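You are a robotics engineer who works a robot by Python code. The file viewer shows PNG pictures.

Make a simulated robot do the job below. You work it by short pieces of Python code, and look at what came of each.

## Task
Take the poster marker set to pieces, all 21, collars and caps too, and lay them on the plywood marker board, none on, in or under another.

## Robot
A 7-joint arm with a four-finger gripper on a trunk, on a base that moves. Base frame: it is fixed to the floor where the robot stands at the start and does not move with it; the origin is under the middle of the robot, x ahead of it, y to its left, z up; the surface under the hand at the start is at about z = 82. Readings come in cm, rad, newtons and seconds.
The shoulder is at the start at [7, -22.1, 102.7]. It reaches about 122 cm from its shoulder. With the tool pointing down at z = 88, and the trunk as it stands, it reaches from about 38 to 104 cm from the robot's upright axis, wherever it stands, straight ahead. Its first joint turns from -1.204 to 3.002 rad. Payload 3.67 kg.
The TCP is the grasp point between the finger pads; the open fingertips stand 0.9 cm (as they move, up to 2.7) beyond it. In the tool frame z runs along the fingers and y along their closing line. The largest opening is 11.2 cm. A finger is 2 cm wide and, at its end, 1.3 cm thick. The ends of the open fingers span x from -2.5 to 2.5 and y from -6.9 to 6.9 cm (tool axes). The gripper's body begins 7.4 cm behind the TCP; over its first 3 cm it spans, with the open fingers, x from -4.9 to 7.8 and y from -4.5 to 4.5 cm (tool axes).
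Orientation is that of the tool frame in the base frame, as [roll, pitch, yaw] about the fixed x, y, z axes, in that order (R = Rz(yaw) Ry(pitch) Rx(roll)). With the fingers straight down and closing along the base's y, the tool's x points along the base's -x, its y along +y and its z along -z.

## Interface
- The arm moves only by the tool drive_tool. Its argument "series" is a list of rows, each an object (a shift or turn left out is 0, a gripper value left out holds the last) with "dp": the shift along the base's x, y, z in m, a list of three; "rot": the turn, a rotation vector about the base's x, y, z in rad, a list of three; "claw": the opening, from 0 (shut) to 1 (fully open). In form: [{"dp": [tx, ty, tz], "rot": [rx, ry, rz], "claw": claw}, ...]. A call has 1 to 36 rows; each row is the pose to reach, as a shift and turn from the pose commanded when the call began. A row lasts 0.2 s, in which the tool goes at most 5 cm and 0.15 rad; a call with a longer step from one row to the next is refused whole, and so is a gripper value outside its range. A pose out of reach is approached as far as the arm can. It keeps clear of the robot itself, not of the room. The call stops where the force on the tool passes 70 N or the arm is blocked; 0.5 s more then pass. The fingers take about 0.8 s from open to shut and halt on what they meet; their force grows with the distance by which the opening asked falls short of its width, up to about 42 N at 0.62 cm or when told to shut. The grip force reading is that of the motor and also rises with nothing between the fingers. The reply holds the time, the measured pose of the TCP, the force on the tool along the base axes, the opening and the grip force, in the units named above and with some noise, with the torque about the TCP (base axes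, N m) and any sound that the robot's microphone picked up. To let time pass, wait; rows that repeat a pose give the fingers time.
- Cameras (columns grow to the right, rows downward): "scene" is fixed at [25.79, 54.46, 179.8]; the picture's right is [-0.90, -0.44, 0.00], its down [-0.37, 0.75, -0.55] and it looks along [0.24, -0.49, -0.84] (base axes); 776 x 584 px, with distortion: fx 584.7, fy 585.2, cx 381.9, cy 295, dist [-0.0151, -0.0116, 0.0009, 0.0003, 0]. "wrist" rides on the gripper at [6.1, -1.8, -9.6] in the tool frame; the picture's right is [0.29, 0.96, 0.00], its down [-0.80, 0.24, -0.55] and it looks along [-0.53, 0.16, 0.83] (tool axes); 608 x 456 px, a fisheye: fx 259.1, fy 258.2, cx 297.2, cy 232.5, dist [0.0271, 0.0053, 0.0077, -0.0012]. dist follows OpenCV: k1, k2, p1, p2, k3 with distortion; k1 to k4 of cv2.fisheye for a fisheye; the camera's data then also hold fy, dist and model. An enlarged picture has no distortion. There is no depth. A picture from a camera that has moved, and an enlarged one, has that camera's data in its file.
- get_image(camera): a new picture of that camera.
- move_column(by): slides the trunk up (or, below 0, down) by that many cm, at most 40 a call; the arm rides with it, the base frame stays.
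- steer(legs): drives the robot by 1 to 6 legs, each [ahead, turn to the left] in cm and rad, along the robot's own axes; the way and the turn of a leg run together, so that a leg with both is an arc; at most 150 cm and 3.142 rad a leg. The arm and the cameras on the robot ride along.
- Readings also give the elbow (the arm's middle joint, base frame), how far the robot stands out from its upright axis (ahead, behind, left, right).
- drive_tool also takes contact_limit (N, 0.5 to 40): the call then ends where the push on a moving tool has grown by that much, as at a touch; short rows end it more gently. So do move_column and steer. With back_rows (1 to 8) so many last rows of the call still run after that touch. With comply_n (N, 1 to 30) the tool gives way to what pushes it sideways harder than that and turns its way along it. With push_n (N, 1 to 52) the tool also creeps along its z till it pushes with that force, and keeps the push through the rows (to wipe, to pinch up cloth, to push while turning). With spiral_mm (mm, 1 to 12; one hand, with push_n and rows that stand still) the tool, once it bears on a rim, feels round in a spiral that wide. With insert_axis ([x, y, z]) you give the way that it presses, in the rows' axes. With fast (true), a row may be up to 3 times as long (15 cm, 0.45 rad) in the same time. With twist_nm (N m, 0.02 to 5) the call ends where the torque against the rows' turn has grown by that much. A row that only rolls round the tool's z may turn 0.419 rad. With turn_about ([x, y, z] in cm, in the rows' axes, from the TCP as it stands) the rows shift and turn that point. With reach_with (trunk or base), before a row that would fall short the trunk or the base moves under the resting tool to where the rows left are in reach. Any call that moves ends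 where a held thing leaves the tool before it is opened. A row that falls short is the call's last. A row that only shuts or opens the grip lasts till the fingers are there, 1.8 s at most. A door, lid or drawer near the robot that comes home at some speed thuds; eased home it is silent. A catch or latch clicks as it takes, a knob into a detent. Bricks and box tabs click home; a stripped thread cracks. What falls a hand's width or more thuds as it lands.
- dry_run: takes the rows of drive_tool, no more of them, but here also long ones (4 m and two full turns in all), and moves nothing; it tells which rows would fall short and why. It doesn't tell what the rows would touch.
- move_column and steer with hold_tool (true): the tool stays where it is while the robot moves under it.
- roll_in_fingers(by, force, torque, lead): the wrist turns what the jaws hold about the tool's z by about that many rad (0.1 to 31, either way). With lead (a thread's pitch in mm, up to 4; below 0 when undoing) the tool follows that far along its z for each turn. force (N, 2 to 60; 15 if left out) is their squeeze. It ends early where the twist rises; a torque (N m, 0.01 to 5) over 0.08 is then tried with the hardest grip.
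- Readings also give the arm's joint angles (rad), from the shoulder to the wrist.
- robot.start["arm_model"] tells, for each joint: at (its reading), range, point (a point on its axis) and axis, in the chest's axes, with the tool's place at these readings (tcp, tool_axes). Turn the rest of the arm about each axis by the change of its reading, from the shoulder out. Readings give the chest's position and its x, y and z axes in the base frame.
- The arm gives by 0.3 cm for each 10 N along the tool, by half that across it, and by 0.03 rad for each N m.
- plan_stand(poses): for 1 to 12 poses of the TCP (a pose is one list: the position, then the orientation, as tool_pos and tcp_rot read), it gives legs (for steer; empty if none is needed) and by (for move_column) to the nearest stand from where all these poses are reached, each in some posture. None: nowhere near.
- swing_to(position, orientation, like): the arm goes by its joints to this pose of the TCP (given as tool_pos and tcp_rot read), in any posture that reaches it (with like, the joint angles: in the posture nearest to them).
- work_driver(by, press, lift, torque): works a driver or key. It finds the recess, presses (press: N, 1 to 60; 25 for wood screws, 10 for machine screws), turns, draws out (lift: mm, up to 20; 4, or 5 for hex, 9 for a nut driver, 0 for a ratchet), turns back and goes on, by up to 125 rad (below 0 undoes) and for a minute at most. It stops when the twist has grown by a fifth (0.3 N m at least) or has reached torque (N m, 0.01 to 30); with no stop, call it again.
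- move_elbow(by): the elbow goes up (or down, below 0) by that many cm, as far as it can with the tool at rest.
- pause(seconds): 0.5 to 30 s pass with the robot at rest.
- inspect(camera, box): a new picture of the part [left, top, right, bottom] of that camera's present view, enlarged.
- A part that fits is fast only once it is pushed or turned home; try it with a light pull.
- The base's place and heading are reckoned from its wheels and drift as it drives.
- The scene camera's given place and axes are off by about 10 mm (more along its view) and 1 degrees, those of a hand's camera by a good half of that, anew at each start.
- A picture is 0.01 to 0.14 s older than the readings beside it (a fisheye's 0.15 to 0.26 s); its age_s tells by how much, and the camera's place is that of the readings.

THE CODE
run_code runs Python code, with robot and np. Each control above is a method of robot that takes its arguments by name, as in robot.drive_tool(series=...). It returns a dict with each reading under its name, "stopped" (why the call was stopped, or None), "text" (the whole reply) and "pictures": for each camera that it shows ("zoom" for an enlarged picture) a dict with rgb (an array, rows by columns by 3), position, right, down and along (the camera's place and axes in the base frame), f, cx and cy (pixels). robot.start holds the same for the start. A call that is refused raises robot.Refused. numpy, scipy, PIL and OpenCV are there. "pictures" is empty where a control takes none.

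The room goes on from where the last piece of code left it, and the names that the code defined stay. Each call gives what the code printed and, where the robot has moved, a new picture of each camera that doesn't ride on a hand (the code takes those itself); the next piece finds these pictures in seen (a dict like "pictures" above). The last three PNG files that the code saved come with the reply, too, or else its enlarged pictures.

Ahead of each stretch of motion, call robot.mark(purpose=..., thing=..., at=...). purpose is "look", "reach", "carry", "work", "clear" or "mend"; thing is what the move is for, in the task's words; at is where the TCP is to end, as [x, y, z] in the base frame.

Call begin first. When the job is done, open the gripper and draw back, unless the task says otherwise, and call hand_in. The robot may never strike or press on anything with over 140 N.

Request:
begin()

```text
The code runs in /workdir/runs/start0.
time: 0.0
tool_pos: [72.17, -13.19, 123.06]
tcp_rot: [3.14, 0.001, -3.141]
contact_force: [0.6, -0.1, -0.1]
wrist_torque: [-0.03, -0.02, 0.0]
gripper_width: 11.2
grip_force: 0.1
joint angles: [2.859, -0.024, 0.147, 1.496, -0.017, -1.361, 0.152]
elbow: [24.97, -20.24, 151.54]
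trunk travel left (down, up): [-47.5, 36.5]
robot x, y, heading: [0.2, 0.24, 0.001]
stands out: [77.1, 28.0, 30.0, 30.0]
chest position: [0.05, -0.12, 102.67]
chest axes: [[1.0, 0.0, -0.0002], [0.0, 1.0, 0.0002], [0.0002, -0.0002, 1.0]]
at 0 s; pictures: scene
```

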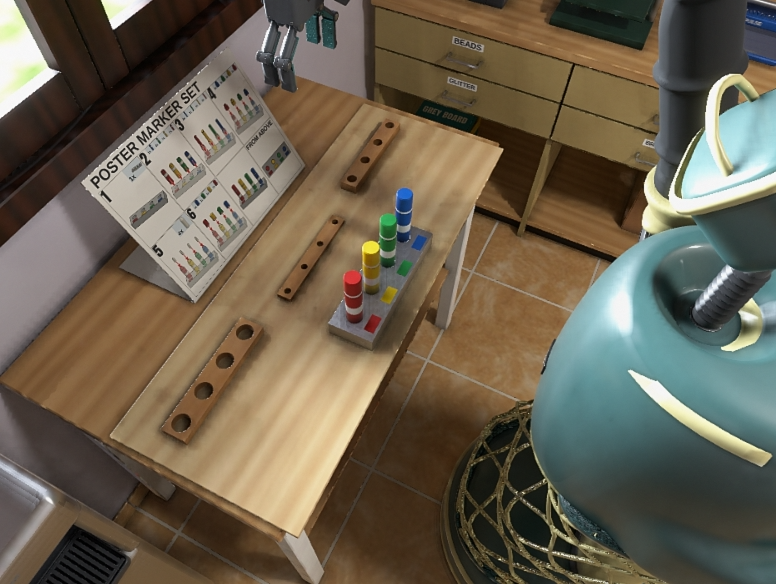

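```python
import cv2, json
from PIL import Image
print({k:v for k,v in robot.start.items() if k not in('pictures',)})
def save(p,name):
    Image.fromarray(p['rgb']).save(name)
r=robot.inspect(camera='scene',box=[75,45,315,305]); save(r['pictures']['zoom'],'a.png')
print({k:v for k,v in r['pictures']['zoom'].items() if k!='rgb'}, r['pictures']['zoom']['rgb'].shape)
r=robot.inspect(camera='scene',box=[300,175,460,355]); save(r['pictures']['zoom'],'b.png')
r=robot.get_image(camera='wrist'); save(r['pictures']['wrist'],'c.png')
print({k:v for k,v in r['pictures']['wrist'].items() if k!='rgb'})
```

```text
{'stopped': None, 'text': 'time: 0.0\ntool_pos: [72.17, -13.19, 123.06]\ntcp_rot: [3.14, 0.001, -3.141]\ncontact_force: [0.6, -0.1, -0.1]\nwrist_torque: [-0.03, -0.02, 0.0]\ngripper_width: 11.2\ngrip_force: 0.1\njoint angles: [2.859, -0.024, 0.147, 1.496, -0.017, -1.361, 0.152]\nelbow: [24.97, -20.24, 151.54]\ntrunk travel left (down, up): [-47.5, 36.5]\nrobot x, y, heading: [0.2, 0.24, 0.001]\nstands out: [77.1, 28.0, 30.0, 30.0]\nchest position: [0.05, -0.12, 102.67]\nchest axes: [[1.0, 0.0, -0.0002], [0.0, 1.0, 0.0002], [0.0002, -0.0002, 1.0]]', 'time': 0.0, 'tool_pos': [72.17, -13.19, 123.06], 'tcp_rot': [3.14, 0.001, -3.141], 'contact_force': [0.6, -0.1, -0.1], 'wrist_torque': [-0.03, -0.02, 0.0], 'gripper_width': 11.2, 'grip_force': 0.1, 'joint angles': [2.859, -0.024, 0.147, 1.496, -0.017, -1.361, 0.152], 'elbow': [24.97, -20.24, 151.54], 'trunk travel left (down, up)': [-47.5, 36.5], 'robot x, y, heading': [0.2, 0.24, 0.001], 'stands out': [77.1, 28.0, 30.0, 30.0], 'chest position': [0.05, -0.12, 102.67], 'chest axes': [[1.0, 0.0, -0.0002], [0.0, 1.0, 0.0002], [0.0002, -0.0002, 1.0]], 'arm_model': {'at': [2.85902, -0.02478, 0.14731, 1.49645, -0.0178, -1.36223, 0.15202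], 'range': [[-1.15192, 2.96706], [-0.40143, 2.56563], [-2.56563, 2.56563], [0.03491, 2.51327], [-2.86234, 2.86234], [-2.00713, 2.00713], [-3.00197, 3.00197]], 'point': [[6.98, -13.59, 0.01], [6.98, -22.12, 0.01], [11.33, -21.73, 14.99], [24.94, -20.29, 48.92], [40.55, -17.96, 49.32], [72.11, -13.13, 42.56], [72.11, -13.13, 37.06]], 'axis': [[0.0, -1.0, 0.0002], [0.9604, -0.0001, -0.2786], [0.2785, 0.025, 0.9601], [-0.1478, 0.9889, 0.0171], [0.9671, 0.1481, -0.207], [0.1514, -0.9885, 0.0002], [0.0001, -0.0002, -1.0]], 'slides': [False, False, False, False, False, False, False], 'tcp': [72.12, -13.13, 20.41], 'tool_axes': [[-1.0, 0.0, -0.0001], [0.0, 1.0, -0.0002], [0.0001, -0.0002, -1.0]]}}
{'position': array([ 25.79,  54.46, 179.8 ]), 'right': array([-0.8976, -0.4407,  0.    ]), 'down': array([-0.3684,  0.7503, -0.5489]), 'along': array([ 0.2419, -0.4927, -0.8359]), 'f': 1298.5, 'cx': 806.8, 'cy': 561.2, 'age_s': 0.077} (584, 776, 3)
{'position': array([ 66.08, -14.93, 132.77]), 'right': array([-0.2886,  0.9575, -0.0014]), 'down': array([0.7976, 0.2412, 0.5528]), 'along': array([ 0.5297,  0.1585, -0.8333]), 'f': 259.1, 'cx': 297.2, 'cy': 232.5, 'fy': 258.2, 'dist': array([ 0.0271,  0.0053,  0.0077, -0.0012]), 'model': 'fisheye', 'age_s': 0.227}
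at 0 s; pictures: a.png, b.png, c.png
```

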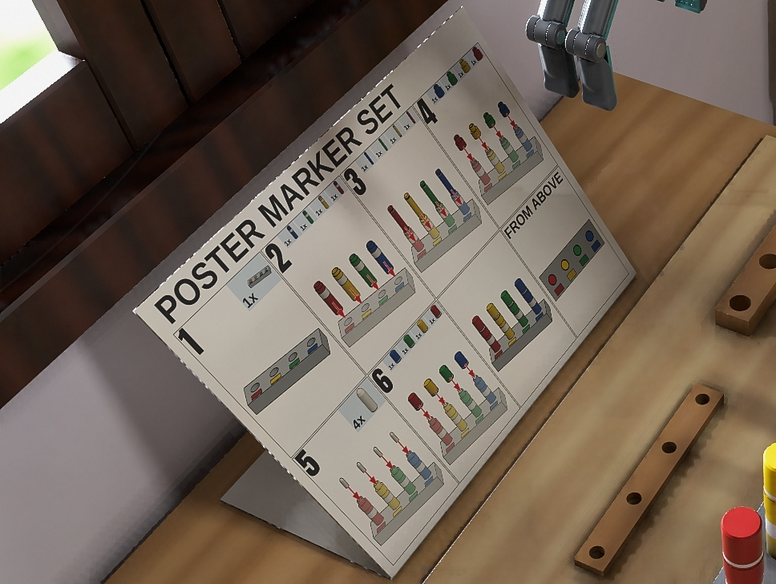

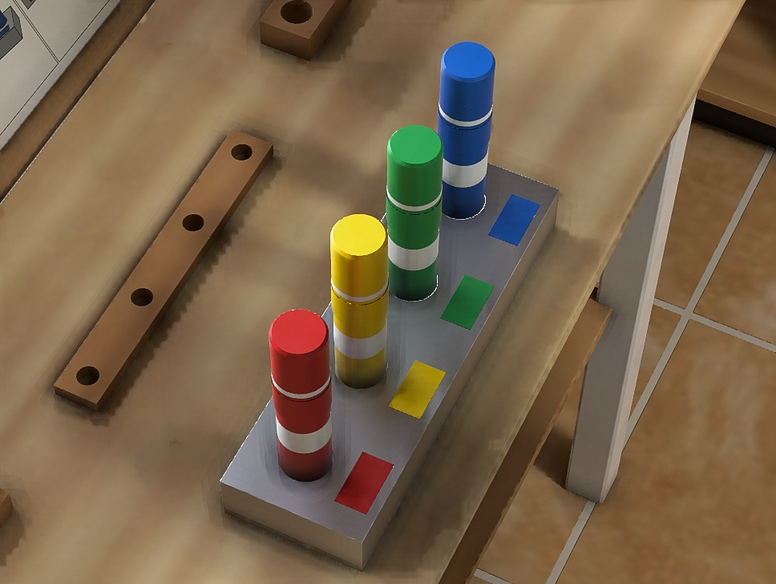

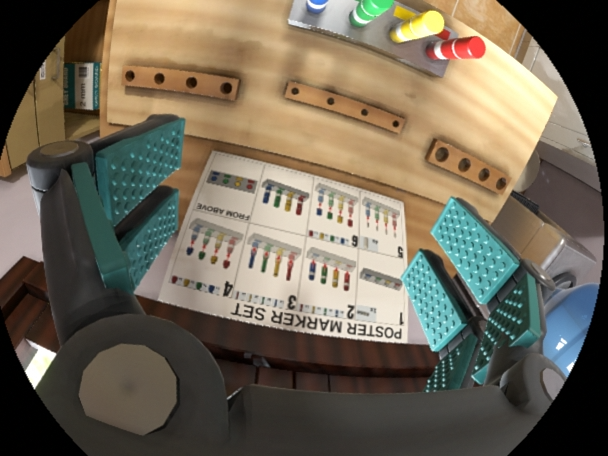

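```python
r=robot.inspect(camera='wrist',box=[165,145,415,335]); Image.fromarray(r['pictures']['zoom']['rgb'][::-1,::-1]).resize((1216,912),Image.LANCZOS).save('a.png')
r=robot.inspect(camera='scene',box=[150,115,250,205]); save(r['pictures']['zoom'],'b.png')
r=robot.inspect(camera='scene',box=[150,185,270,295]); save(r['pictures']['zoom'],'c.png')
```

```text
at 0 s; pictures: a.png, b.png, c.png
```

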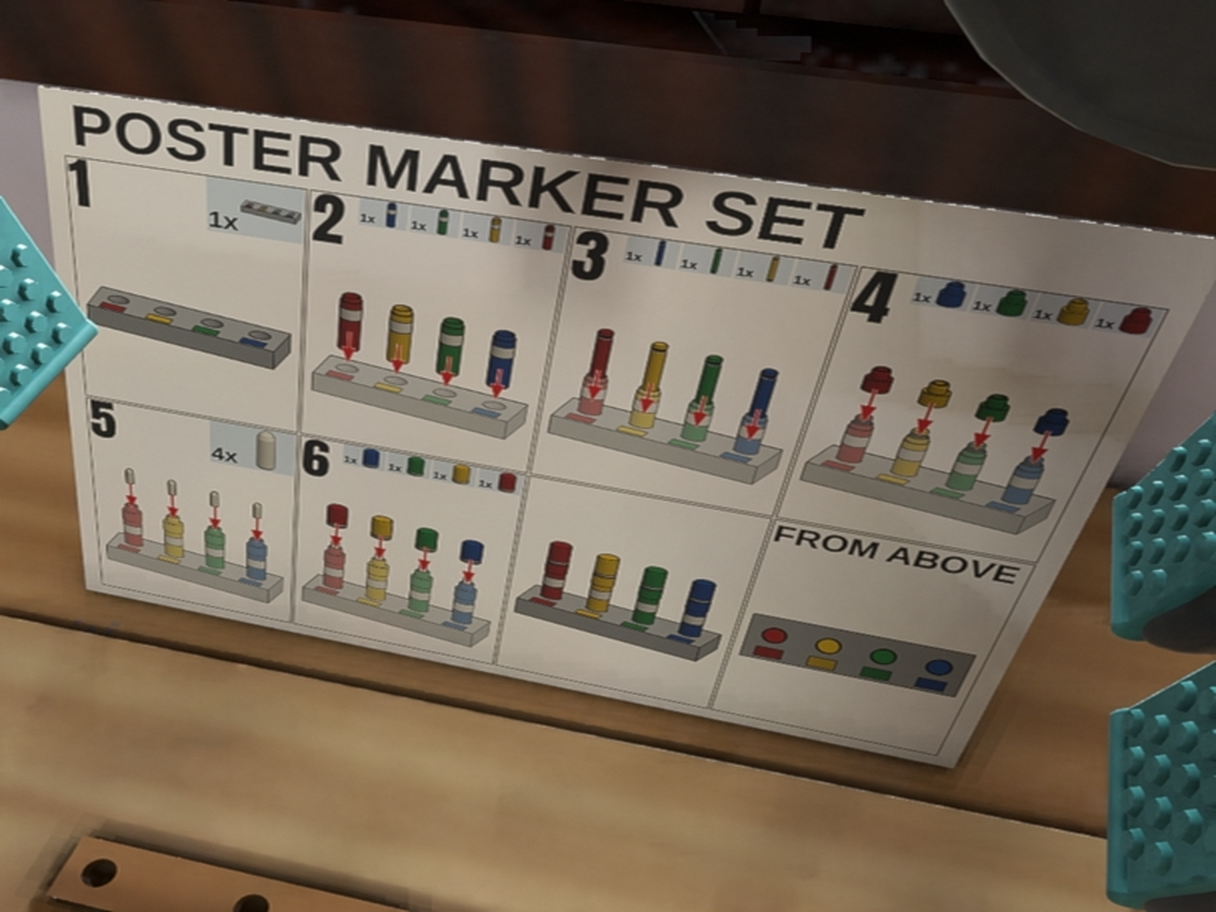

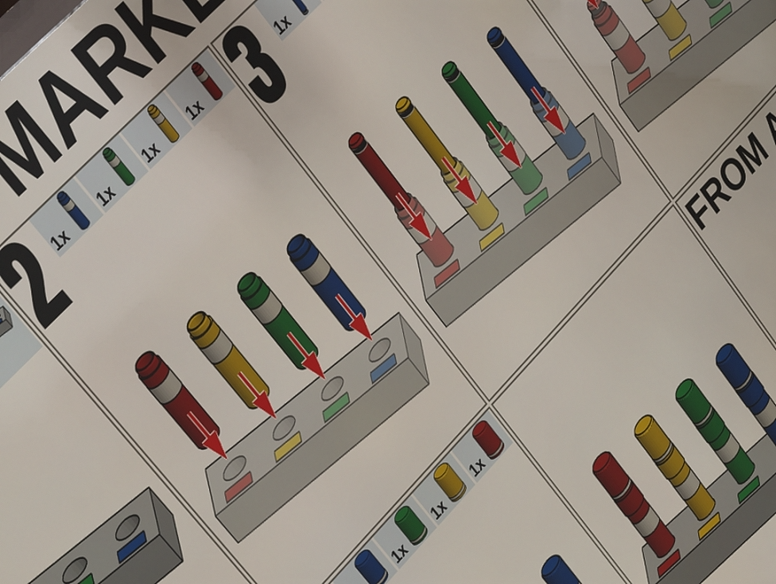

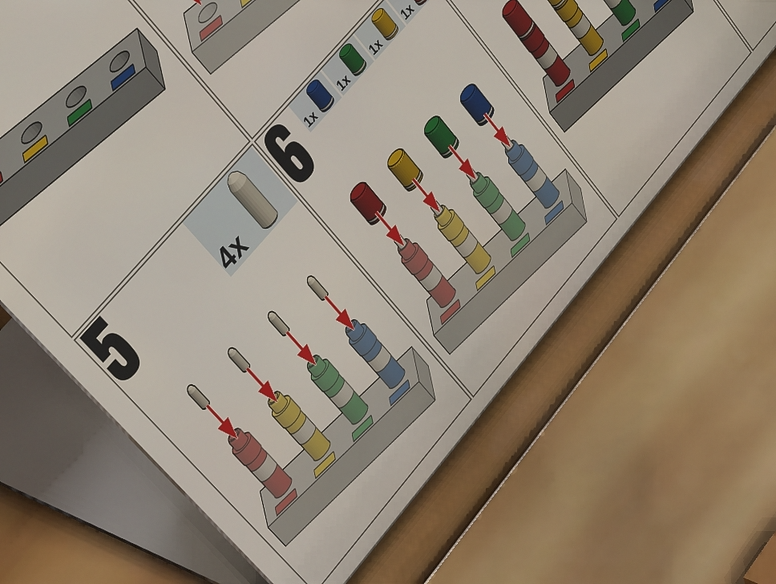

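```python
r=robot.inspect(camera='scene',box=[200,55,290,140]); save(r['pictures']['zoom'],'a.png')
r=robot.inspect(camera='scene',box=[150,305,290,455]); save(r['pictures']['zoom'],'b.png')
r=robot.inspect(camera='scene',box=[320,105,430,205]); save(r['pictures']['zoom'],'c.png')
```

```text
at 0 s; pictures: a.png, b.png, c.png
```

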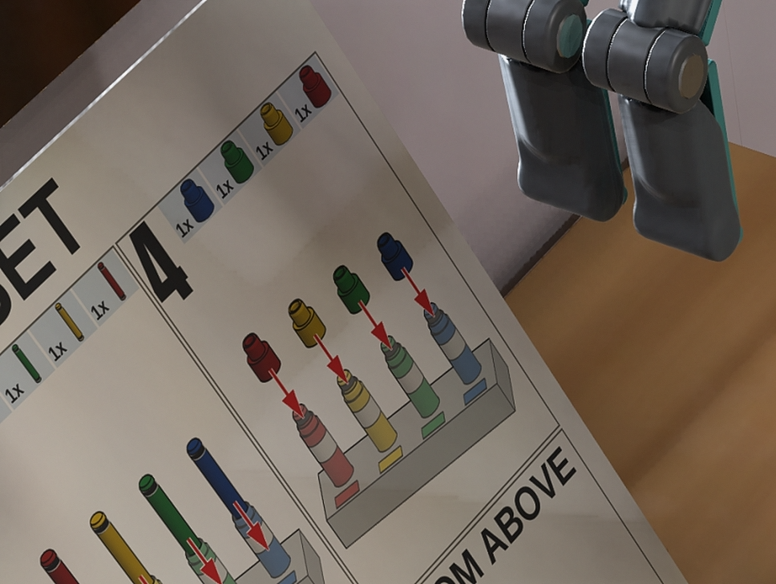

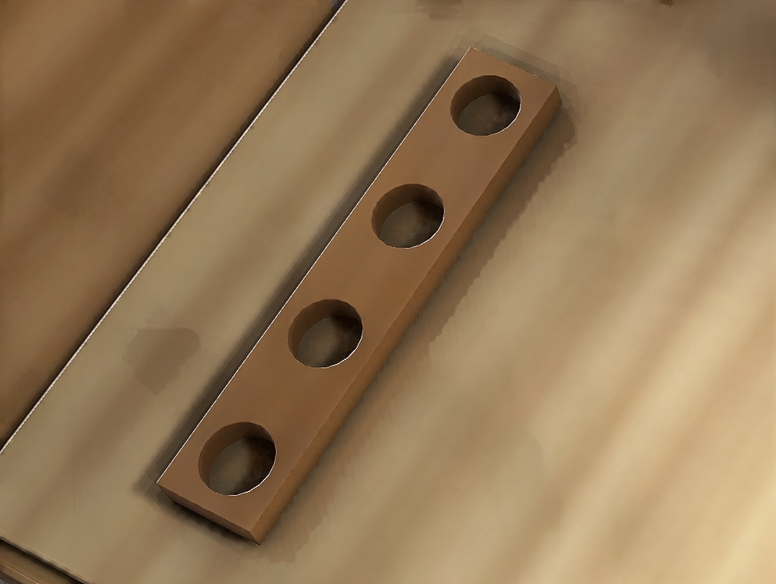

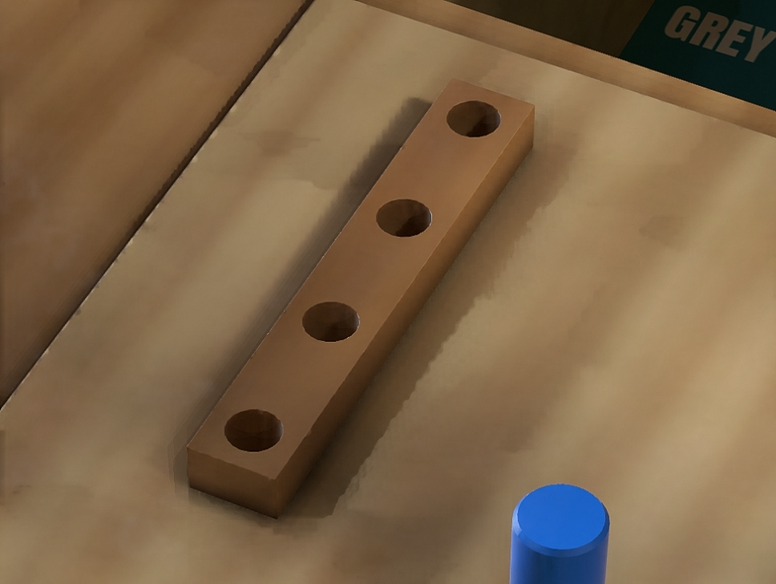

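```python
r=robot.inspect(camera='wrist',box=[280,0,500,130]); save(r['pictures']['zoom'],'a.png'); zw1=r['pictures']['zoom']
print({k:v for k,v in zw1.items() if k!='rgb'},zw1['rgb'].shape)
r=robot.inspect(camera='wrist',box=[110,40,260,120]); save(r['pictures']['zoom'],'b.png'); zw2=r['pictures']['zoom']
r=robot.inspect(camera='scene',box=[315,255,405,350]); save(r['pictures']['zoom'],'c.png'); zs1=r['pictures']['zoom']
```

```text
{'position': array([ 66.08, -14.93, 132.77]), 'right': array([-0.2886,  0.9575, -0.0014]), 'down': array([0.7976, 0.2412, 0.5528]), 'along': array([ 0.5297,  0.1585, -0.8333]), 'f': 272.3, 'cx': 24.0, 'cy': 583.7, 'age_s': 0.227} (608, 608, 3)
at 0 s; pictures: a.png, b.png, c.png
```

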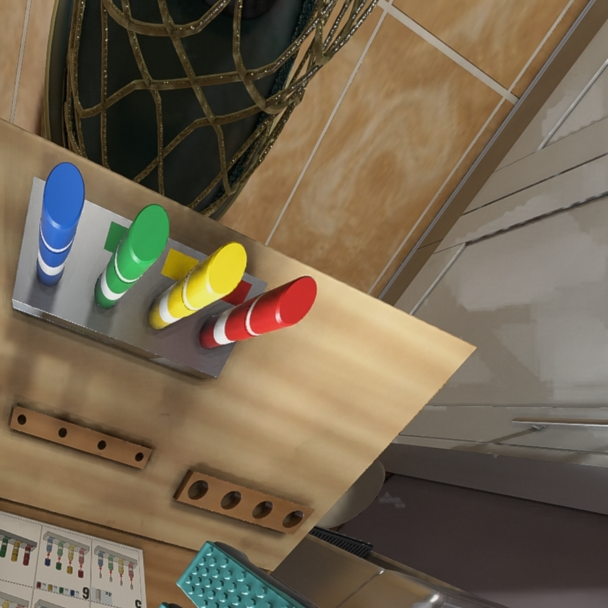

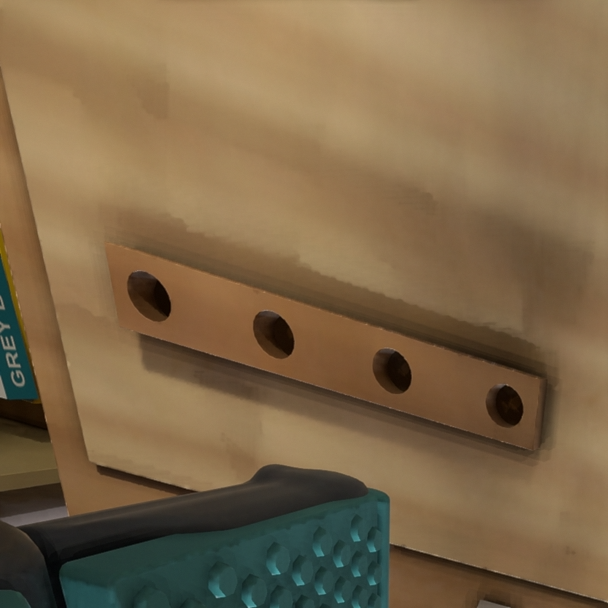

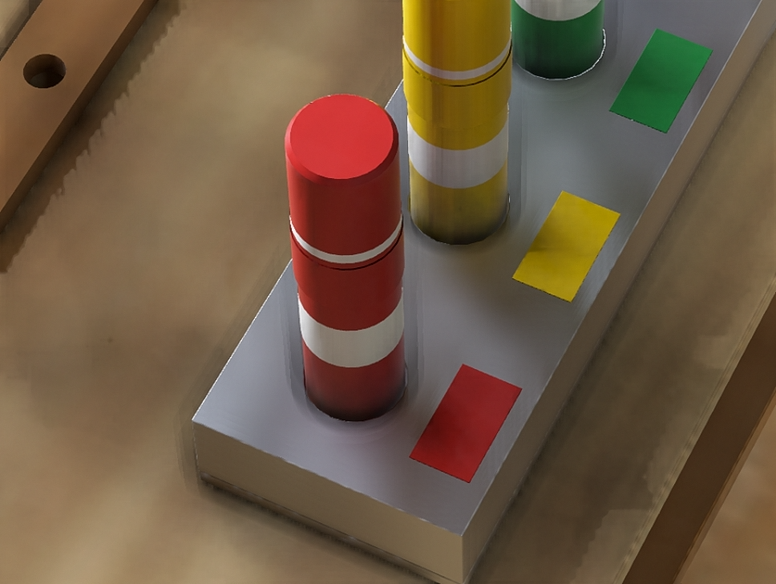

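```python
from scipy.spatial.transform import Rotation as Rot
from scipy.optimize import least_squares
np.set_printoptions(precision=2,suppress=True,linewidth=150)
def ray(p,u,v):
    K=np.array([[p['f'],0,p['cx']],[0,p.get('fy',p['f']),p['cy']],[0,0,1.]])
    pt=np.array([[[u,v]]],float)
    if p.get('model')=='fisheye':
        x,y=cv2.fisheye.undistortPoints(pt,K,np.array(p['dist'],float))[0,0]
    elif 'dist' in p and p['dist'] is not None:
        x,y=cv2.undistortPoints(pt,K,np.array(p['dist'],float))[0,0]
    else:
        x,y=(u-p['cx'])/p['f'],(v-p['cy'])/p['f']
    d=np.array(p['along'])+x*np.array(p['right'])+y*np.array(p['down'])
    return np.array(p['position'],float),d/np.linalg.norm(d)
def proj(p,P):
    P=np.atleast_2d(np.array(P,float))-np.array(p['position'])
    c=np.stack([P@np.array(p['right']),P@np.array(p['down']),P@np.array(p['along'])],1)
    K=np.array([[p['f'],0,p['cx']],[0,p.get('fy',p['f']),p['cy']],[0,0,1.]])
    if p.get('model')=='fisheye':
        return cv2.fisheye.projectPoints(c[None],np.zeros(3),np.zeros(3),K,np.array(p['dist'],float))[0][0]
    d=np.array(p['dist'],float) if p.get('dist') is not None else np.zeros(5)
    return cv2.projectPoints(c,np.zeros(3),np.zeros(3),K,d)[0][:,0]
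def onz(p,u,v,z):
    o,d=ray(p,u,v); return o+d*(z-o[2])/d[2]
def tri(*rs):
    A=np.zeros((3,3));b=np.zeros(3)
    for o,d in rs:
        M=np.eye(3)-np.outer(d,d);A+=M;b+=M@o
    P=np.linalg.solve(A,b)
    return P,[round(float(np.linalg.norm(np.cross(P-o,d))),2) for o,d in rs]
S0=robot.get_image(camera='scene')['pictures']['scene']
W0=robot.get_image(camera='wrist')['pictures']['wrist']
print({k:v for k,v in S0.items() if k!='rgb'})
sp={'c1':(390.5,124.5),'c2':(378,142),'c3':(365.5,160),'c4':(352,178.5),
'n1':(335.5,221),'n2':(320,243),'n3':(304.5,266.5),'n4':(287.5,291),
'b1':(245.5,332),'b2':(225.5,360.5),'b3':(203.5,391),'b4':(181,423)}
wp={'c1':(130,76),'c2':(159.5,78.5),'c3':(191.5,82.5),'c4':(227,88),
'n1':(295.5,91),'n2':(330.5,101),'n3':(364,112),'n4':(396,123.5),
'b1':(442,153.5),'b2':(465,164.5),'b3':(485,174),'b4':(502,182.5)}
for k in sp: print(k,*tri(ray(S0,*sp[k]),ray(W0,*wp[k])))
for n,s,w in [('blue',(404.5,194),(64,195)),('green',(388,220),(151,232)),('yel',(371,247),(226,266)),('red',(352.5,277),(299,299))]:
    print(n,*tri(ray(S0,*s),ray(zw1,*w)))
for n,s in [('a',(111,436)),('b',(298,535)),('c',(501,148)),('d',(364,102))]:
    print(n,onz(S0,*s,82.5))
print(tri(ray(S0,298,535),ray(zw1,475,347)))
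print(tri(ray(S0,328,325),ray(zw1,219,370)))
```

```text
{'position': array([ 25.79,  54.46, 179.8 ]), 'right': array([-0.9 , -0.44,  0.  ]), 'down': array([-0.37,  0.75, -0.55]), 'along': array([ 0.24, -0.49, -0.84]), 'f': 584.7, 'cx': 381.9, 'cy': 295.0, 'fy': 585.2, 'dist': array([-0.02, -0.01,  0.  ,  0.  ,  0.  ]), 'model': 'radial', 'age_s': 0.077}
c1 [ 71.43 -44.54  87.39] [0.73, 0.73]
c2 [ 71.44 -38.37  86.97] [0.9, 0.9]
c3 [ 71.42 -32.22  86.54] [0.97, 0.97]
c4 [ 71.28 -25.62  86.65] [1.03, 1.03]
n1 [ 69.09 -14.12  85.45] [1.13, 1.13]
n2 [69.07 -7.69 85.18] [1.26, 1.26]
n3 [68.95 -1.2  84.95] [1.3, 1.3]
n4 [68.77  5.45 85.06] [1.38, 1.38]
b1 [70.45 17.18 85.9 ] [1.48, 1.48]
b2 [70.31 23.76 86.07] [1.49, 1.49]
b3 [70.15 30.35 86.18] [1.63, 1.63]
b4 [69.97 36.79 86.24] [1.74, 1.74]
blue [ 54.08 -15.06 100.46] [1.18, 1.18]
green [ 53.9   -8.06 100.44] [1.29, 1.29]
yel [ 53.76  -1.31 100.33] [1.37, 1.37]
red [ 53.58   5.83 100.37] [1.37, 1.37]
a [83.12 43.81 82.5 ]
b [45.93 43.38 82.5 ]
c [ 46.92 -53.14  82.5 ]
d [ 83.97 -53.68  82.5 ]
(array([43.92, 42.75, 84.28]), [1.82, 1.82])
(array([56.83,  9.42, 87.55]), [1.83, 1.83])
at 0 s; pictures: none, as the robot has not moved
```

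```python
# camera corrections: rotation vector (camera axes) and shift (camera axes)
CAL={'scene':np.zeros(6),'wrist':np.zeros(6)}
def corr(p,c):
    q=dict(p); R=np.stack([p['right'],p['down'],p['along']],1).astype(float)
    U,_,Vt=np.linalg.svd(R); R=U@Vt
    q['position']=np.array(p['position'])+R@c[3:]
    R2=R@Rot.from_rotvec(c[:3]).as_matrix()
    q['right'],q['down'],q['along']=R2[:,0],R2[:,1],R2[:,2]
    return q
def nrm(p,u,v):
    o,d=ray(p,u,v); c=np.array([d@p['right'],d@p['down'],d@p['along']]); return c/np.linalg.norm(c)
def pose_only(p): return {k:np.array(p[k],float) for k in('position','right','down','along')}
OBS=[]  # (cam, pose, name, unit dir in camera axes, sigma rad)
for k in sp:
    OBS.append(('scene',pose_only(S0),k,nrm(S0,*sp[k]),0.0015)); OBS.append(('wrist',pose_only(W0),k,nrm(W0,*wp[k]),0.003))
for n,s,w in [('tB',(404.5,194),(64,195)),('tG',(388,220),(151,232)),('tY',(371,247),(226,266)),('tR',(352.5,277),(299,299))]:
    OBS.append(('scene',pose_only(S0),n,nrm(S0,*s),0.0015)); OBS.append(('wrist',pose_only(W0),n,nrm(zw1,*w),0.005))
OBS.append(('scene',pose_only(S0),'kb',nrm(S0,298,535),0.002)); OBS.append(('wrist',pose_only(W0),'kb',nrm(zw1,475,347),0.003))
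PTS={}
def BA(OBS,verbose=True):
    names=sorted({o[2] for o in OBS})
    names=[n for n in names if sum(o[2]==n for o in OBS)>=2]
    ob=[o for o in OBS if o[2] in names]
    P0=[]
    for n in names:
        rs=[]
        for cam,p,k,d,s in ob:
            if k==n:
                q=corr(p,CAL[cam]); rs.append((q['position'],d[0]*q['right']+d[1]*q['down']+d[2]*q['along']))
        P0.append(tri(*rs)[0])
    idx=np.array([names.index(o[2]) for o in ob]); isw=np.array([o[0]=='wrist' for o in ob])
    Rm=[]
    for o in ob:
        U,_,Vt=np.linalg.svd(np.stack([o[1]['right'],o[1]['down'],o[1]['along']],1)); Rm.append(U@Vt)
    Rm=np.array(Rm); T=np.array([o[1]['position'] for o in ob]); D=np.array([o[3] for o in ob]); SG=np.array([o[4] for o in ob])
    groups={}
    for i,n in enumerate(names): groups.setdefault(n[0],[]).append(i)
    def raw(x):
        P=x[12:].reshape(-1,3)
        c=np.einsum('nji,nj->ni',Rm,P[idx]-T)
        out=np.zeros_like(c)
        for m,cc in((~isw,x[:6]),(isw,x[6:12])):
            out[m]=(c[m]-cc[3:])@Rot.from_rotvec(cc[:3]).as_matrix()
        out/=np.linalg.norm(out,axis=1)[:,None]
        return out-D
    def f(x):
        P=x[12:].reshape(-1,3)
        r=[(raw(x)/SG[:,None]).ravel(),x[:3]/0.015,x[3:6]/np.array([.8,.8,1.3]),x[6:9]/0.009,x[9:12]/0.5]
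        for g in 'cnbtl':
            if g in groups: r.append((P[groups[g],2]-P[groups[g],2].mean())/0.02)
        return np.concatenate(r)
    s=least_squares(f,np.concatenate([CAL['scene'],CAL['wrist'],np.ravel(P0)]),loss='soft_l1',f_scale=2.5,x_scale='jac')
    CAL['scene']=s.x[:6];CAL['wrist']=s.x[6:12]
    cov=np.linalg.inv(s.jac.T@s.jac); sd=np.sqrt(np.diag(cov))
    for i,n in enumerate(names): PTS[n]=s.x[12+3*i:15+3*i]
    e=np.linalg.norm(raw(s.x),axis=1)
    if verbose:
        for cam in CAL: print(cam,np.degrees(CAL[cam][:3]),CAL[cam][3:])
        print('sd wrist',np.degrees(sd[6:9]),sd[9:12])
        for i,n in enumerate(names): print(n,PTS[n],sd[12+3*i:15+3*i],np.round(e[idx==i]*1000,1))
    return e
e=BA(OBS)
r=robot.inspect(camera='scene',box=[245,0,365,100]); save(r['pictures']['zoom'],'a.png'); zg=r['pictures']['zoom']
r=robot.inspect(camera='wrist',box=[60,100,230,300]); save(r['pictures']['zoom'],'b.png'); zfl=r['pictures']['zoom']
r=robot.inspect(camera='wrist',box=[385,180,555,370]); save(r['pictures']['zoom'],'c.png'); zfr=r['pictures']['zoom']
```

```text
scene [-0.04  0.51 -0.89] [ 1.18 -0.2  -0.02]
wrist [ 0.01 -0.57  0.61] [0.13 0.3  0.25]
sd wrist [0.48 0.42 0.46] [0.5  0.5  0.49]
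b1 [69.93 16.61 85.57] [0.69 0.66 0.98] [0.3 0.6]
b2 [69.85 23.19 85.57] [0.71 0.71 0.98] [0.4 1. ]
b3 [69.76 29.8  85.57] [0.73 0.77 0.98] [0.3 0.7]
b4 [69.64 36.26 85.57] [0.75 0.84 0.98] [0.6 1.6]
c1 [ 71.02 -46.17  85.95] [0.75 1.15 1.22] [0.6 0.9]
c2 [ 70.92 -39.53  85.95] [0.72 1.01 1.22] [0.1 0.2]
c3 [ 70.81 -33.    85.95] [0.7  0.89 1.22] [0.5 0.5]
c4 [ 70.7  -26.34  85.95] [0.69 0.78 1.22] [0.5 0.6]
kb [43.39 42.44 83.73] [0.8  0.91 1.12] [0.6 1. ]
n1 [ 68.49 -14.67  84.83] [0.66 0.64 1.  ] [1.2 1.6]
n2 [68.45 -8.19 84.83] [0.66 0.61 1.  ] [0.3 0.3]
n3 [68.32 -1.69 84.83] [0.66 0.6  1.  ] [0.8 1.1]
n4 [68.18  4.93 84.83] [0.67 0.61 1.  ] [0.3 0.5]
tB [ 53.36 -15.43 100.11] [0.6  0.59 0.75] [0.6 1.9]
tG [ 53.24  -8.36 100.11] [0.59 0.56 0.75] [0.6 2.4]
tR [ 53.04   5.51 100.11] [0.6  0.56 0.75] [0.2 1.1]
tY [ 53.16  -1.58 100.11] [0.59 0.55 0.75] [0.7 2.7]
at 0 s; pictures: a.png, b.png, c.png
```

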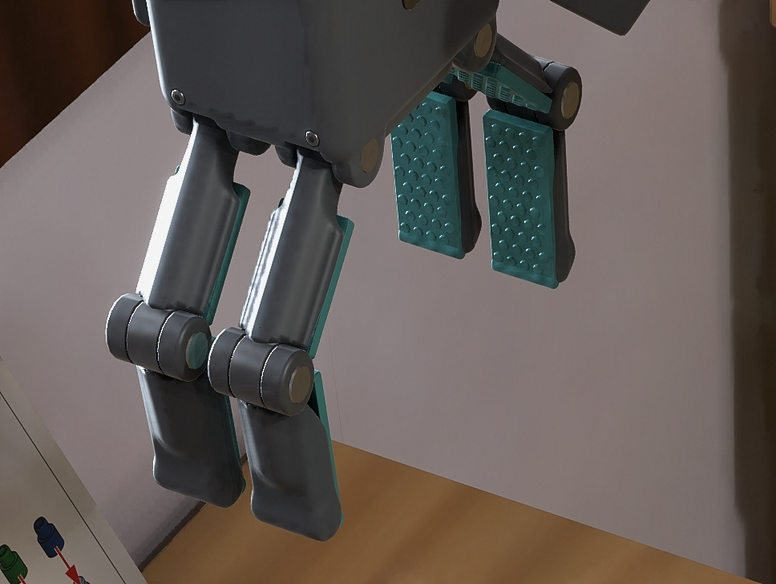

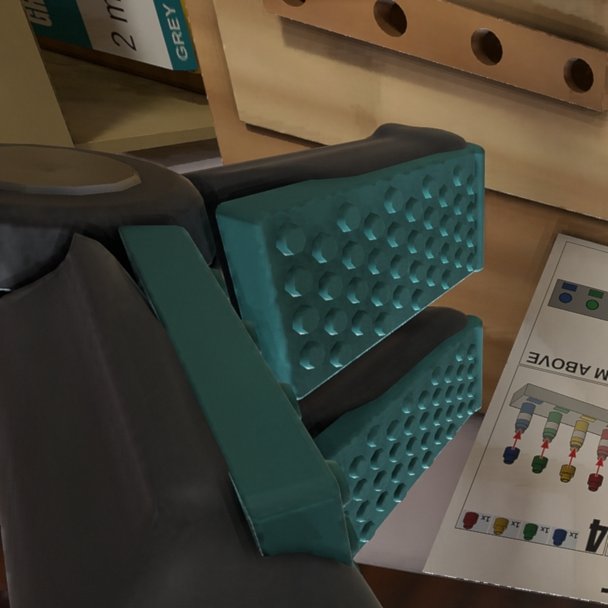

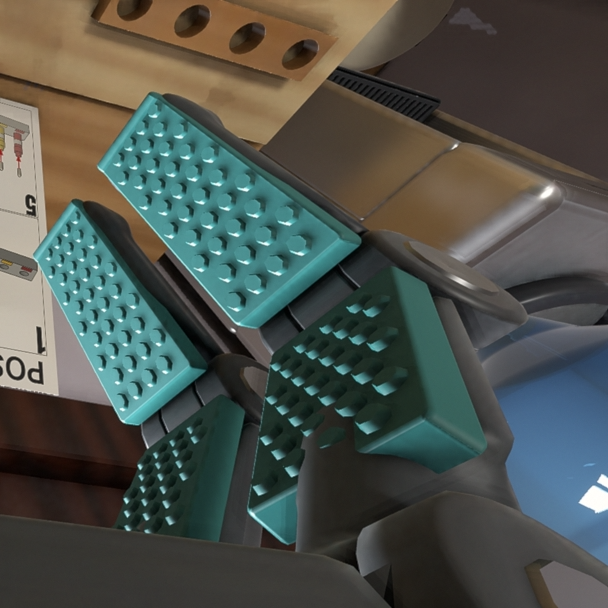

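```python
LAST=robot.start
CMD={'p':np.array(robot.start['tool_pos'],float),'R':Rot.from_euler('xyz',robot.start['tcp_rot']),'w':11.2}
def Rdown(yaw): return Rot.from_euler('xyz',[np.pi,0,yaw])   # yaw = heading of the tool's x
def brief(r):
    extra=[l for l in r['text'].split('\n') if not l.startswith(('time','tool_pos','tcp_rot','contact_force:','wrist_torque','gripper_width','grip_force','joint angles','elbow','trunk travel','robot x','stands out','chest'))]
    print('t',r['time'],'pos',r['tool_pos'],'rot',r['tcp_rot'],'F',r['contact_force'],'T',r['wrist_torque'],'w',r['gripper_width'],'gf',r['grip_force'],'stop:',r['stopped'],extra)
def rows_from(poses):
    rows=[]
    for p,R,w in poses:
        row={'dp':[float(v) for v in (np.array(p)-CMD['p'])/100],'rot':[float(v) for v in (R*CMD['R'].inv()).as_rotvec()]}
        if w is not None: row['claw']=float(np.clip(w/11.2,0,1))
        rows.append(row)
    return rows
def send(poses,quiet=False,**kw):
    global LAST
    r=robot.drive_tool(series=rows_from(poses),**kw); LAST=r
    ws=[w for _,_,w in poses if w is not None]
    if ws: CMD['w']=ws[-1]
    if r['stopped'] or 'push_n' in kw or 'comply_n' in kw:
        CMD['p']=np.array(r['tool_pos'],float); CMD['R']=Rot.from_euler('xyz',r['tcp_rot'])
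    else:
        CMD['p']=np.array(poses[-1][0],float); CMD['R']=poses[-1][1]
    if not quiet: brief(r)
    return r
def path(wps,R=None,w=None,vmax=4.2,acc=1.6,blend=3.0,v0=0.0,vend=0.0,wspan=(0,1),rspan=(0,1)):
    "rounded polyline from the commanded pose, with an eased speed"
    P=[CMD['p']]+[np.array(q,float) for q in wps]
    pts=[P[0]]
    for i in range(1,len(P)-1):
        a,b=P[i]-P[i-1],P[i+1]-P[i]; la,lb=np.linalg.norm(a),np.linalg.norm(b)
        bl=blend[i-1] if np.ndim(blend) else blend
        s=P[i]-a/la*min(bl,la*(0.5 if i>1 else 1)); e=P[i]+b/lb*min(bl,lb*(0.5 if i<len(P)-2 else 1))
        for t in np.linspace(0,1,15): pts.append((1-t)**2*s+2*t*(1-t)*P[i]+t*t*e)
    pts.append(P[-1]); pts=np.array(pts)
    S=np.r_[0,np.cumsum(np.linalg.norm(np.diff(pts,axis=0),axis=1))]; L=S[-1]
    R1=R if R is not None else CMD['R']; rv=(R1*CMD['R'].inv()).as_rotvec(); ang=np.linalg.norm(rv)
    if ang>1e-3: vmax=min(vmax,0.135*L*(rspan[1]-rspan[0])/ang)
    ss=np.linspace(0,L,400); sm=(ss[1:]+ss[:-1])/2
    v=np.minimum(vmax,np.minimum(np.sqrt(v0**2+2*acc*sm),np.sqrt(vend**2+2*acc*0.6*(L-sm))))
    T=np.r_[0,np.cumsum(np.diff(ss)/v)]; n=int(np.ceil(T[-1])); out=[]
    for k in range(1,n+1):
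        s=np.interp(k/n*T[-1],T,ss); p=np.array([np.interp(s,S,pts[:,j]) for j in range(3)])
        fr=np.clip((s/L-rspan[0])/(rspan[1]-rspan[0]),0,1); fw=np.clip((s/L-wspan[0])/(wspan[1]-wspan[0]),0,1)
        ww=None if w is None else (w if fw>0 else None)
        out.append((p,Rot.from_rotvec(rv*fr)*CMD['R'],ww))
    return out
RG=Rdown(-np.pi/2)
print(RG.as_matrix())
# reach check of the whole work area
tests=[((53.4,-15.4,108),RG,None),((53,5.5,92),RG,None),((50,35,86),RG,None),((64,35,86),RG,None),((50,-44,88),RG,None),((63,-44,88),RG,None)]
print(robot.dry_run(series=rows_from(tests))['text'])
```

```text
[[ 0. -1. -0.]
 [-1. -0. -0.]
 [ 0.  0. -1.]]
every row is in reach
at 0 s; pictures: scene
```

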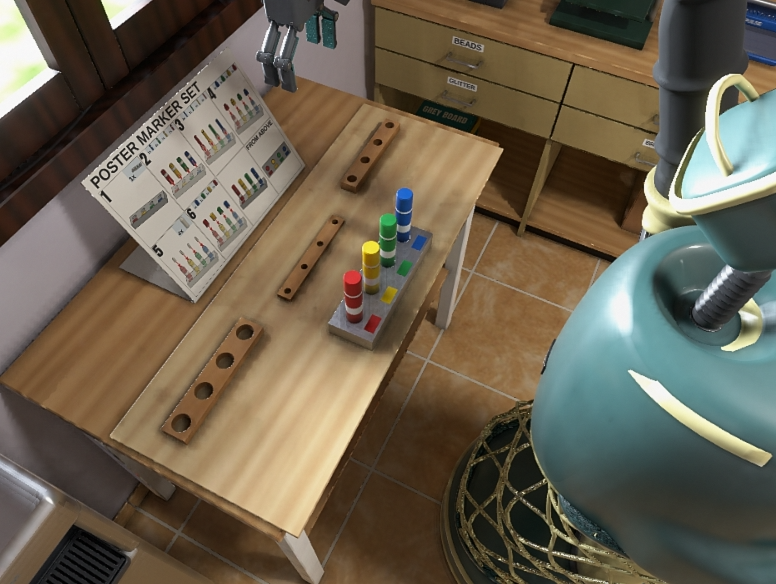

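```python
from scipy.ndimage import map_coordinates, gaussian_filter
def zoom_at(cam,base,P,half):
    uv=proj(corr(base,CAL[cam]),np.array(P)+half*np.array([[1,1,0],[1,-1,0],[-1,1,0],[-1,-1,0],[0,0,0.]]))
    H,Wd=base['rgb'].shape[:2]
    c=uv[4]; 
    if not(4<c[0]<Wd-4 and 4<c[1]<H-4): return None
    h=max(np.abs(uv-c).max(),20)
    box=[int(max(0,c[0]-h)),int(max(0,c[1]-h)),int(min(Wd,c[0]+h)),int(min(H,c[1]+h))]
    return robot.inspect(camera=cam,box=box)['pictures']['zoom']
def fit_circle(q,P,r,srch=0.35,fixr=False):
    img=gaussian_filter(np.log(q['rgb'].astype(float)+12),(1.2,1.2,0))
    c=np.array(P,float); th=np.linspace(0,2*np.pi,90,endpoint=False); U=np.c_[np.cos(th),np.sin(th),0*th]
    rng=np.random.default_rng(0)
    for it,s in enumerate((srch,0.1)):
        rr=r+np.linspace(-s,s,61)
        X=c[None,None]+U[:,None]*rr[None,:,None]
        uv=proj(q,X.reshape(-1,3))
        val=np.stack([map_coordinates(img[...,k],[uv[:,1],uv[:,0]],order=1,mode='nearest') for k in range(3)],-1).reshape(len(th),len(rr),3)
        g=np.linalg.norm(np.gradient(val,axis=1),axis=2); j=g.argmax(1)
        E=X[np.arange(len(th)),j][:,:2]; ok=(j>0)&(j<60); E=E[ok]
        if len(E)<20: return None
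        best=None
        for _ in range(300):
            a=E[rng.choice(len(E),3,replace=False)]
            try: s3=np.linalg.solve(np.c_[2*a,np.ones(3)],(a**2).sum(1))
            except Exception: continue
            rad=np.sqrt(s3[2]+s3[:2]@s3[:2])
            if abs(rad-r)>0.18*r: continue
            inl=np.abs(np.linalg.norm(E-s3[:2],axis=1)-rad)<0.035
            if best is None or inl.sum()>best.sum(): best=inl
        if best is None: return None
        a=E[best]; s3=np.linalg.lstsq(np.c_[2*a,np.ones(len(a))],(a**2).sum(1),rcond=None)[0]
        c[:2]=s3[:2]; r=np.sqrt(s3[2]+s3[:2]@s3[:2])
    return c,r,best.sum()/len(th)
RAD={'b':1.55,'c':1.05,'n':0.65,'t':1.3}
def observe(cam,names,out='a.png',srch=0.35):
    base=robot.get_image(camera=cam)['pictures'][cam]; res=[]; tiles=[]
    for n in names:
        z=zoom_at(cam,base,PTS[n],RAD[n[0]]*1.6)
        if z is None: continue
        q=corr(z,CAL[cam]); f=fit_circle(q,PTS[n],RAD[n[0]],srch)
        if f is None: print(n,'none'); continue
        c,r,fr=f; uv=proj(q,c)[0]
        res.append((cam,pose_only(z),n,nrm(z,*uv),0.0006 if cam=='scene' else 0.0012))
        print(n,c-PTS[n],round(r,3),round(fr,2))
        im=z['rgb'].copy(); th=np.linspace(0,2*np.pi,24,endpoint=False)
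        e=proj(q,c+r*np.c_[np.cos(th),np.sin(th),0*th])
        h=int(np.abs(e-uv).max()*1.5)+2
        t=cv2.getRectSubPix(im,(2*h,2*h),(float(uv[0]),float(uv[1]))); t=cv2.resize(t,(180,180))
        for a in (e-uv)*90/h+89.5: cv2.circle(t,(int(round(a[0])),int(round(a[1]))),1,(255,0,255),-1)
        cv2.putText(t,n,(3,16),0,0.6,(255,255,255),2); tiles.append(t)
    while len(tiles)%6: tiles.append(np.zeros((180,180,3),np.uint8))
    if tiles: Image.fromarray(np.vstack([np.hstack(tiles[i:i+6]) for i in range(0,len(tiles),6)])).save(out)
    return res,base
ALL=[a+str(i) for a in 'bnc' for i in (1,2,3,4)]+['tB','tG','tY','tR']
oS,_=observe('scene',ALL,'a.png')
oW0,_=observe('wrist',ALL,'b.png')
```

```text
b1 [0.09 0.11 0.  ] 1.639 0.97
b2 [0.07 0.04 0.  ] 1.639 0.99
b3 [ 0.06 -0.06  0.  ] 1.638 1.0
b4 [ 0.08 -0.02  0.  ] 1.636 0.98
n1 [0.02 0.08 0.  ] 0.689 0.94
n2 [-0.04  0.11  0.  ] 0.687 1.0
n3 [-0.02  0.13  0.  ] 0.687 0.98
n4 [ 0.02 -0.    0.  ] 0.687 1.0
c1 [0.03 0.22 0.  ] 1.091 1.0
c2 [0.04 0.09 0.  ] 1.093 1.0
c3 [0.03 0.09 0.  ] 1.094 1.0
c4 [ 0.03 -0.06  0.  ] 1.101 0.99
tB [ 0.03 -0.08  0.  ] 1.395 0.92
tG [ 0.03 -0.13  0.  ] 1.398 0.97
tY [0.   0.09 0.  ] 1.4 0.92
tR [0.01 0.01 0.  ] 1.396 0.91
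b1 [0.23 0.09 0.  ] 1.641 0.97
b2 [ 0.23 -0.01  0.  ] 1.634 1.0
b3 [ 0.24 -0.14  0.  ] 1.631 0.99
b4 [ 0.27 -0.16  0.  ] 1.625 0.98
n1 [0.07 0.03 0.  ] 0.687 1.0
n2 [0.04 0.08 0.  ] 0.686 0.87
n3 [0.07 0.11 0.  ] 0.688 0.93
n4 [ 0.13 -0.01  0.  ] 0.687 0.91
c1 [-0.02 -0.04  0.  ] 1.111 0.99
c2 [-0.   -0.09  0.  ] 1.108 1.0
c3 [ 0.02 -0.04  0.  ] 1.109 0.94
c4 [ 0.04 -0.13  0.  ] 1.105 0.9
tY [0.04 0.15 0.  ] 1.406 0.89
tR [ 0.17 -0.09  0.  ] 1.532 0.96
at 0 s; pictures: a.png, b.png
```

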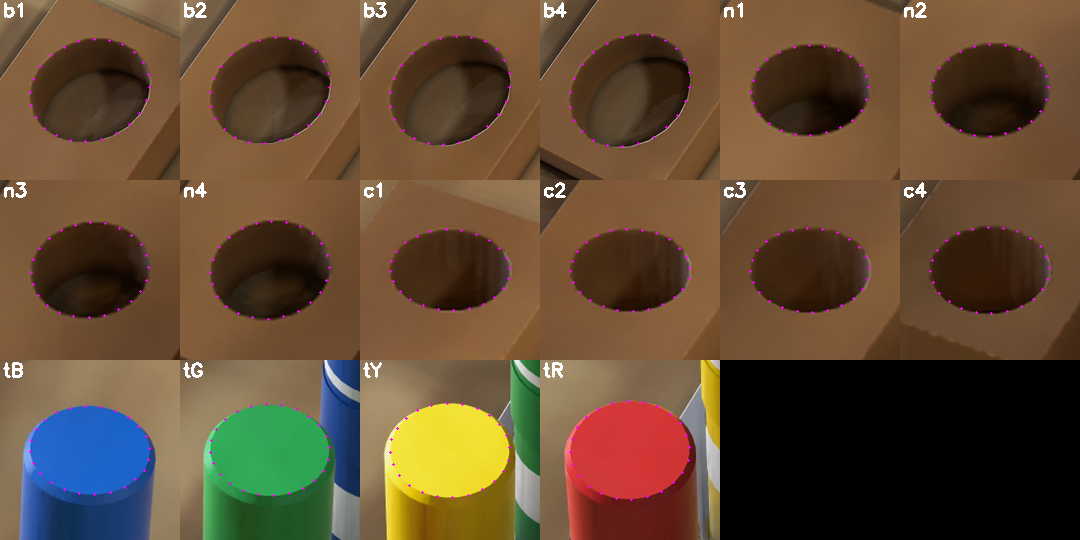

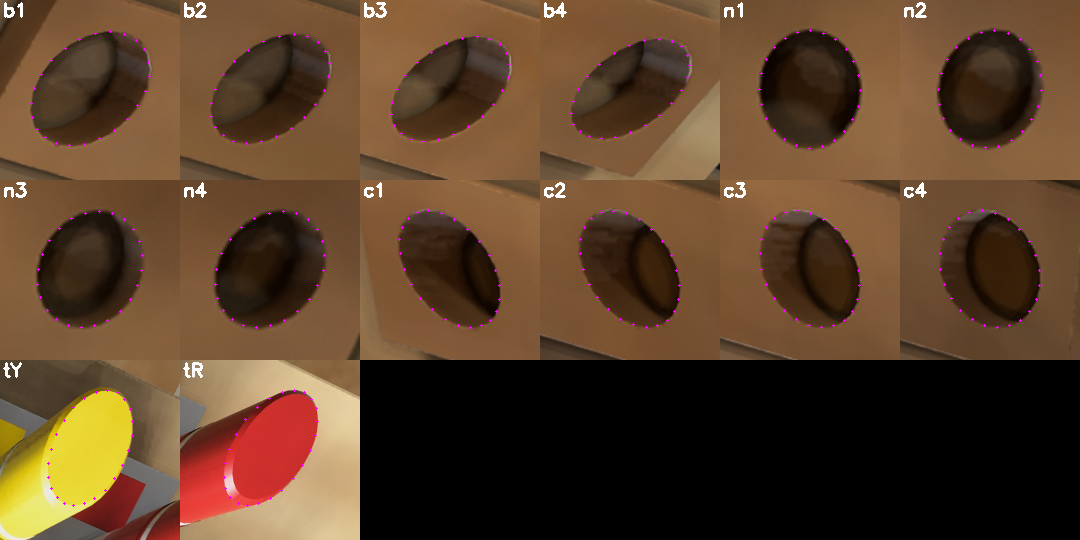

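```python
OBS=oS+[o for o in oW0 if o[2]!='tR']+[o for o in OBS if o[0]=='wrist' and o[2] in('tB','tG','tR')]
e=BA(OBS,False)
robot.mark(purpose='reach',thing='blue cap',at=[53.4,-15.4,100.0])
r=send(path([(59.5,-15,114)],R=Rdown(-np.pi*0.68),w=5.6))
W1=robot.get_image(camera='wrist')['pictures']['wrist']; 
im=W1['rgb'].copy()
for n in ALL:
    uv=proj(corr(W1,CAL['wrist']),PTS[n])[0]; cv2.circle(im,(int(uv[0]),int(uv[1])),2,(255,0,255),-1)
Image.fromarray(im).resize((1216,912),Image.LANCZOS).save('a.png')
```

```text
t 2.5 pos [59.53, -15.03, 114.04] rot [-3.14, -0.005, -2.14] F [0.4, 0.3, 0.0] T [0.0, -0.06, 0.0] w 5.6 gf 0.0 stop: None ["joints allow a turn about the tool's z of: [3.491, -3.142]"]
at 2 s; pictures: scene, a.png
```

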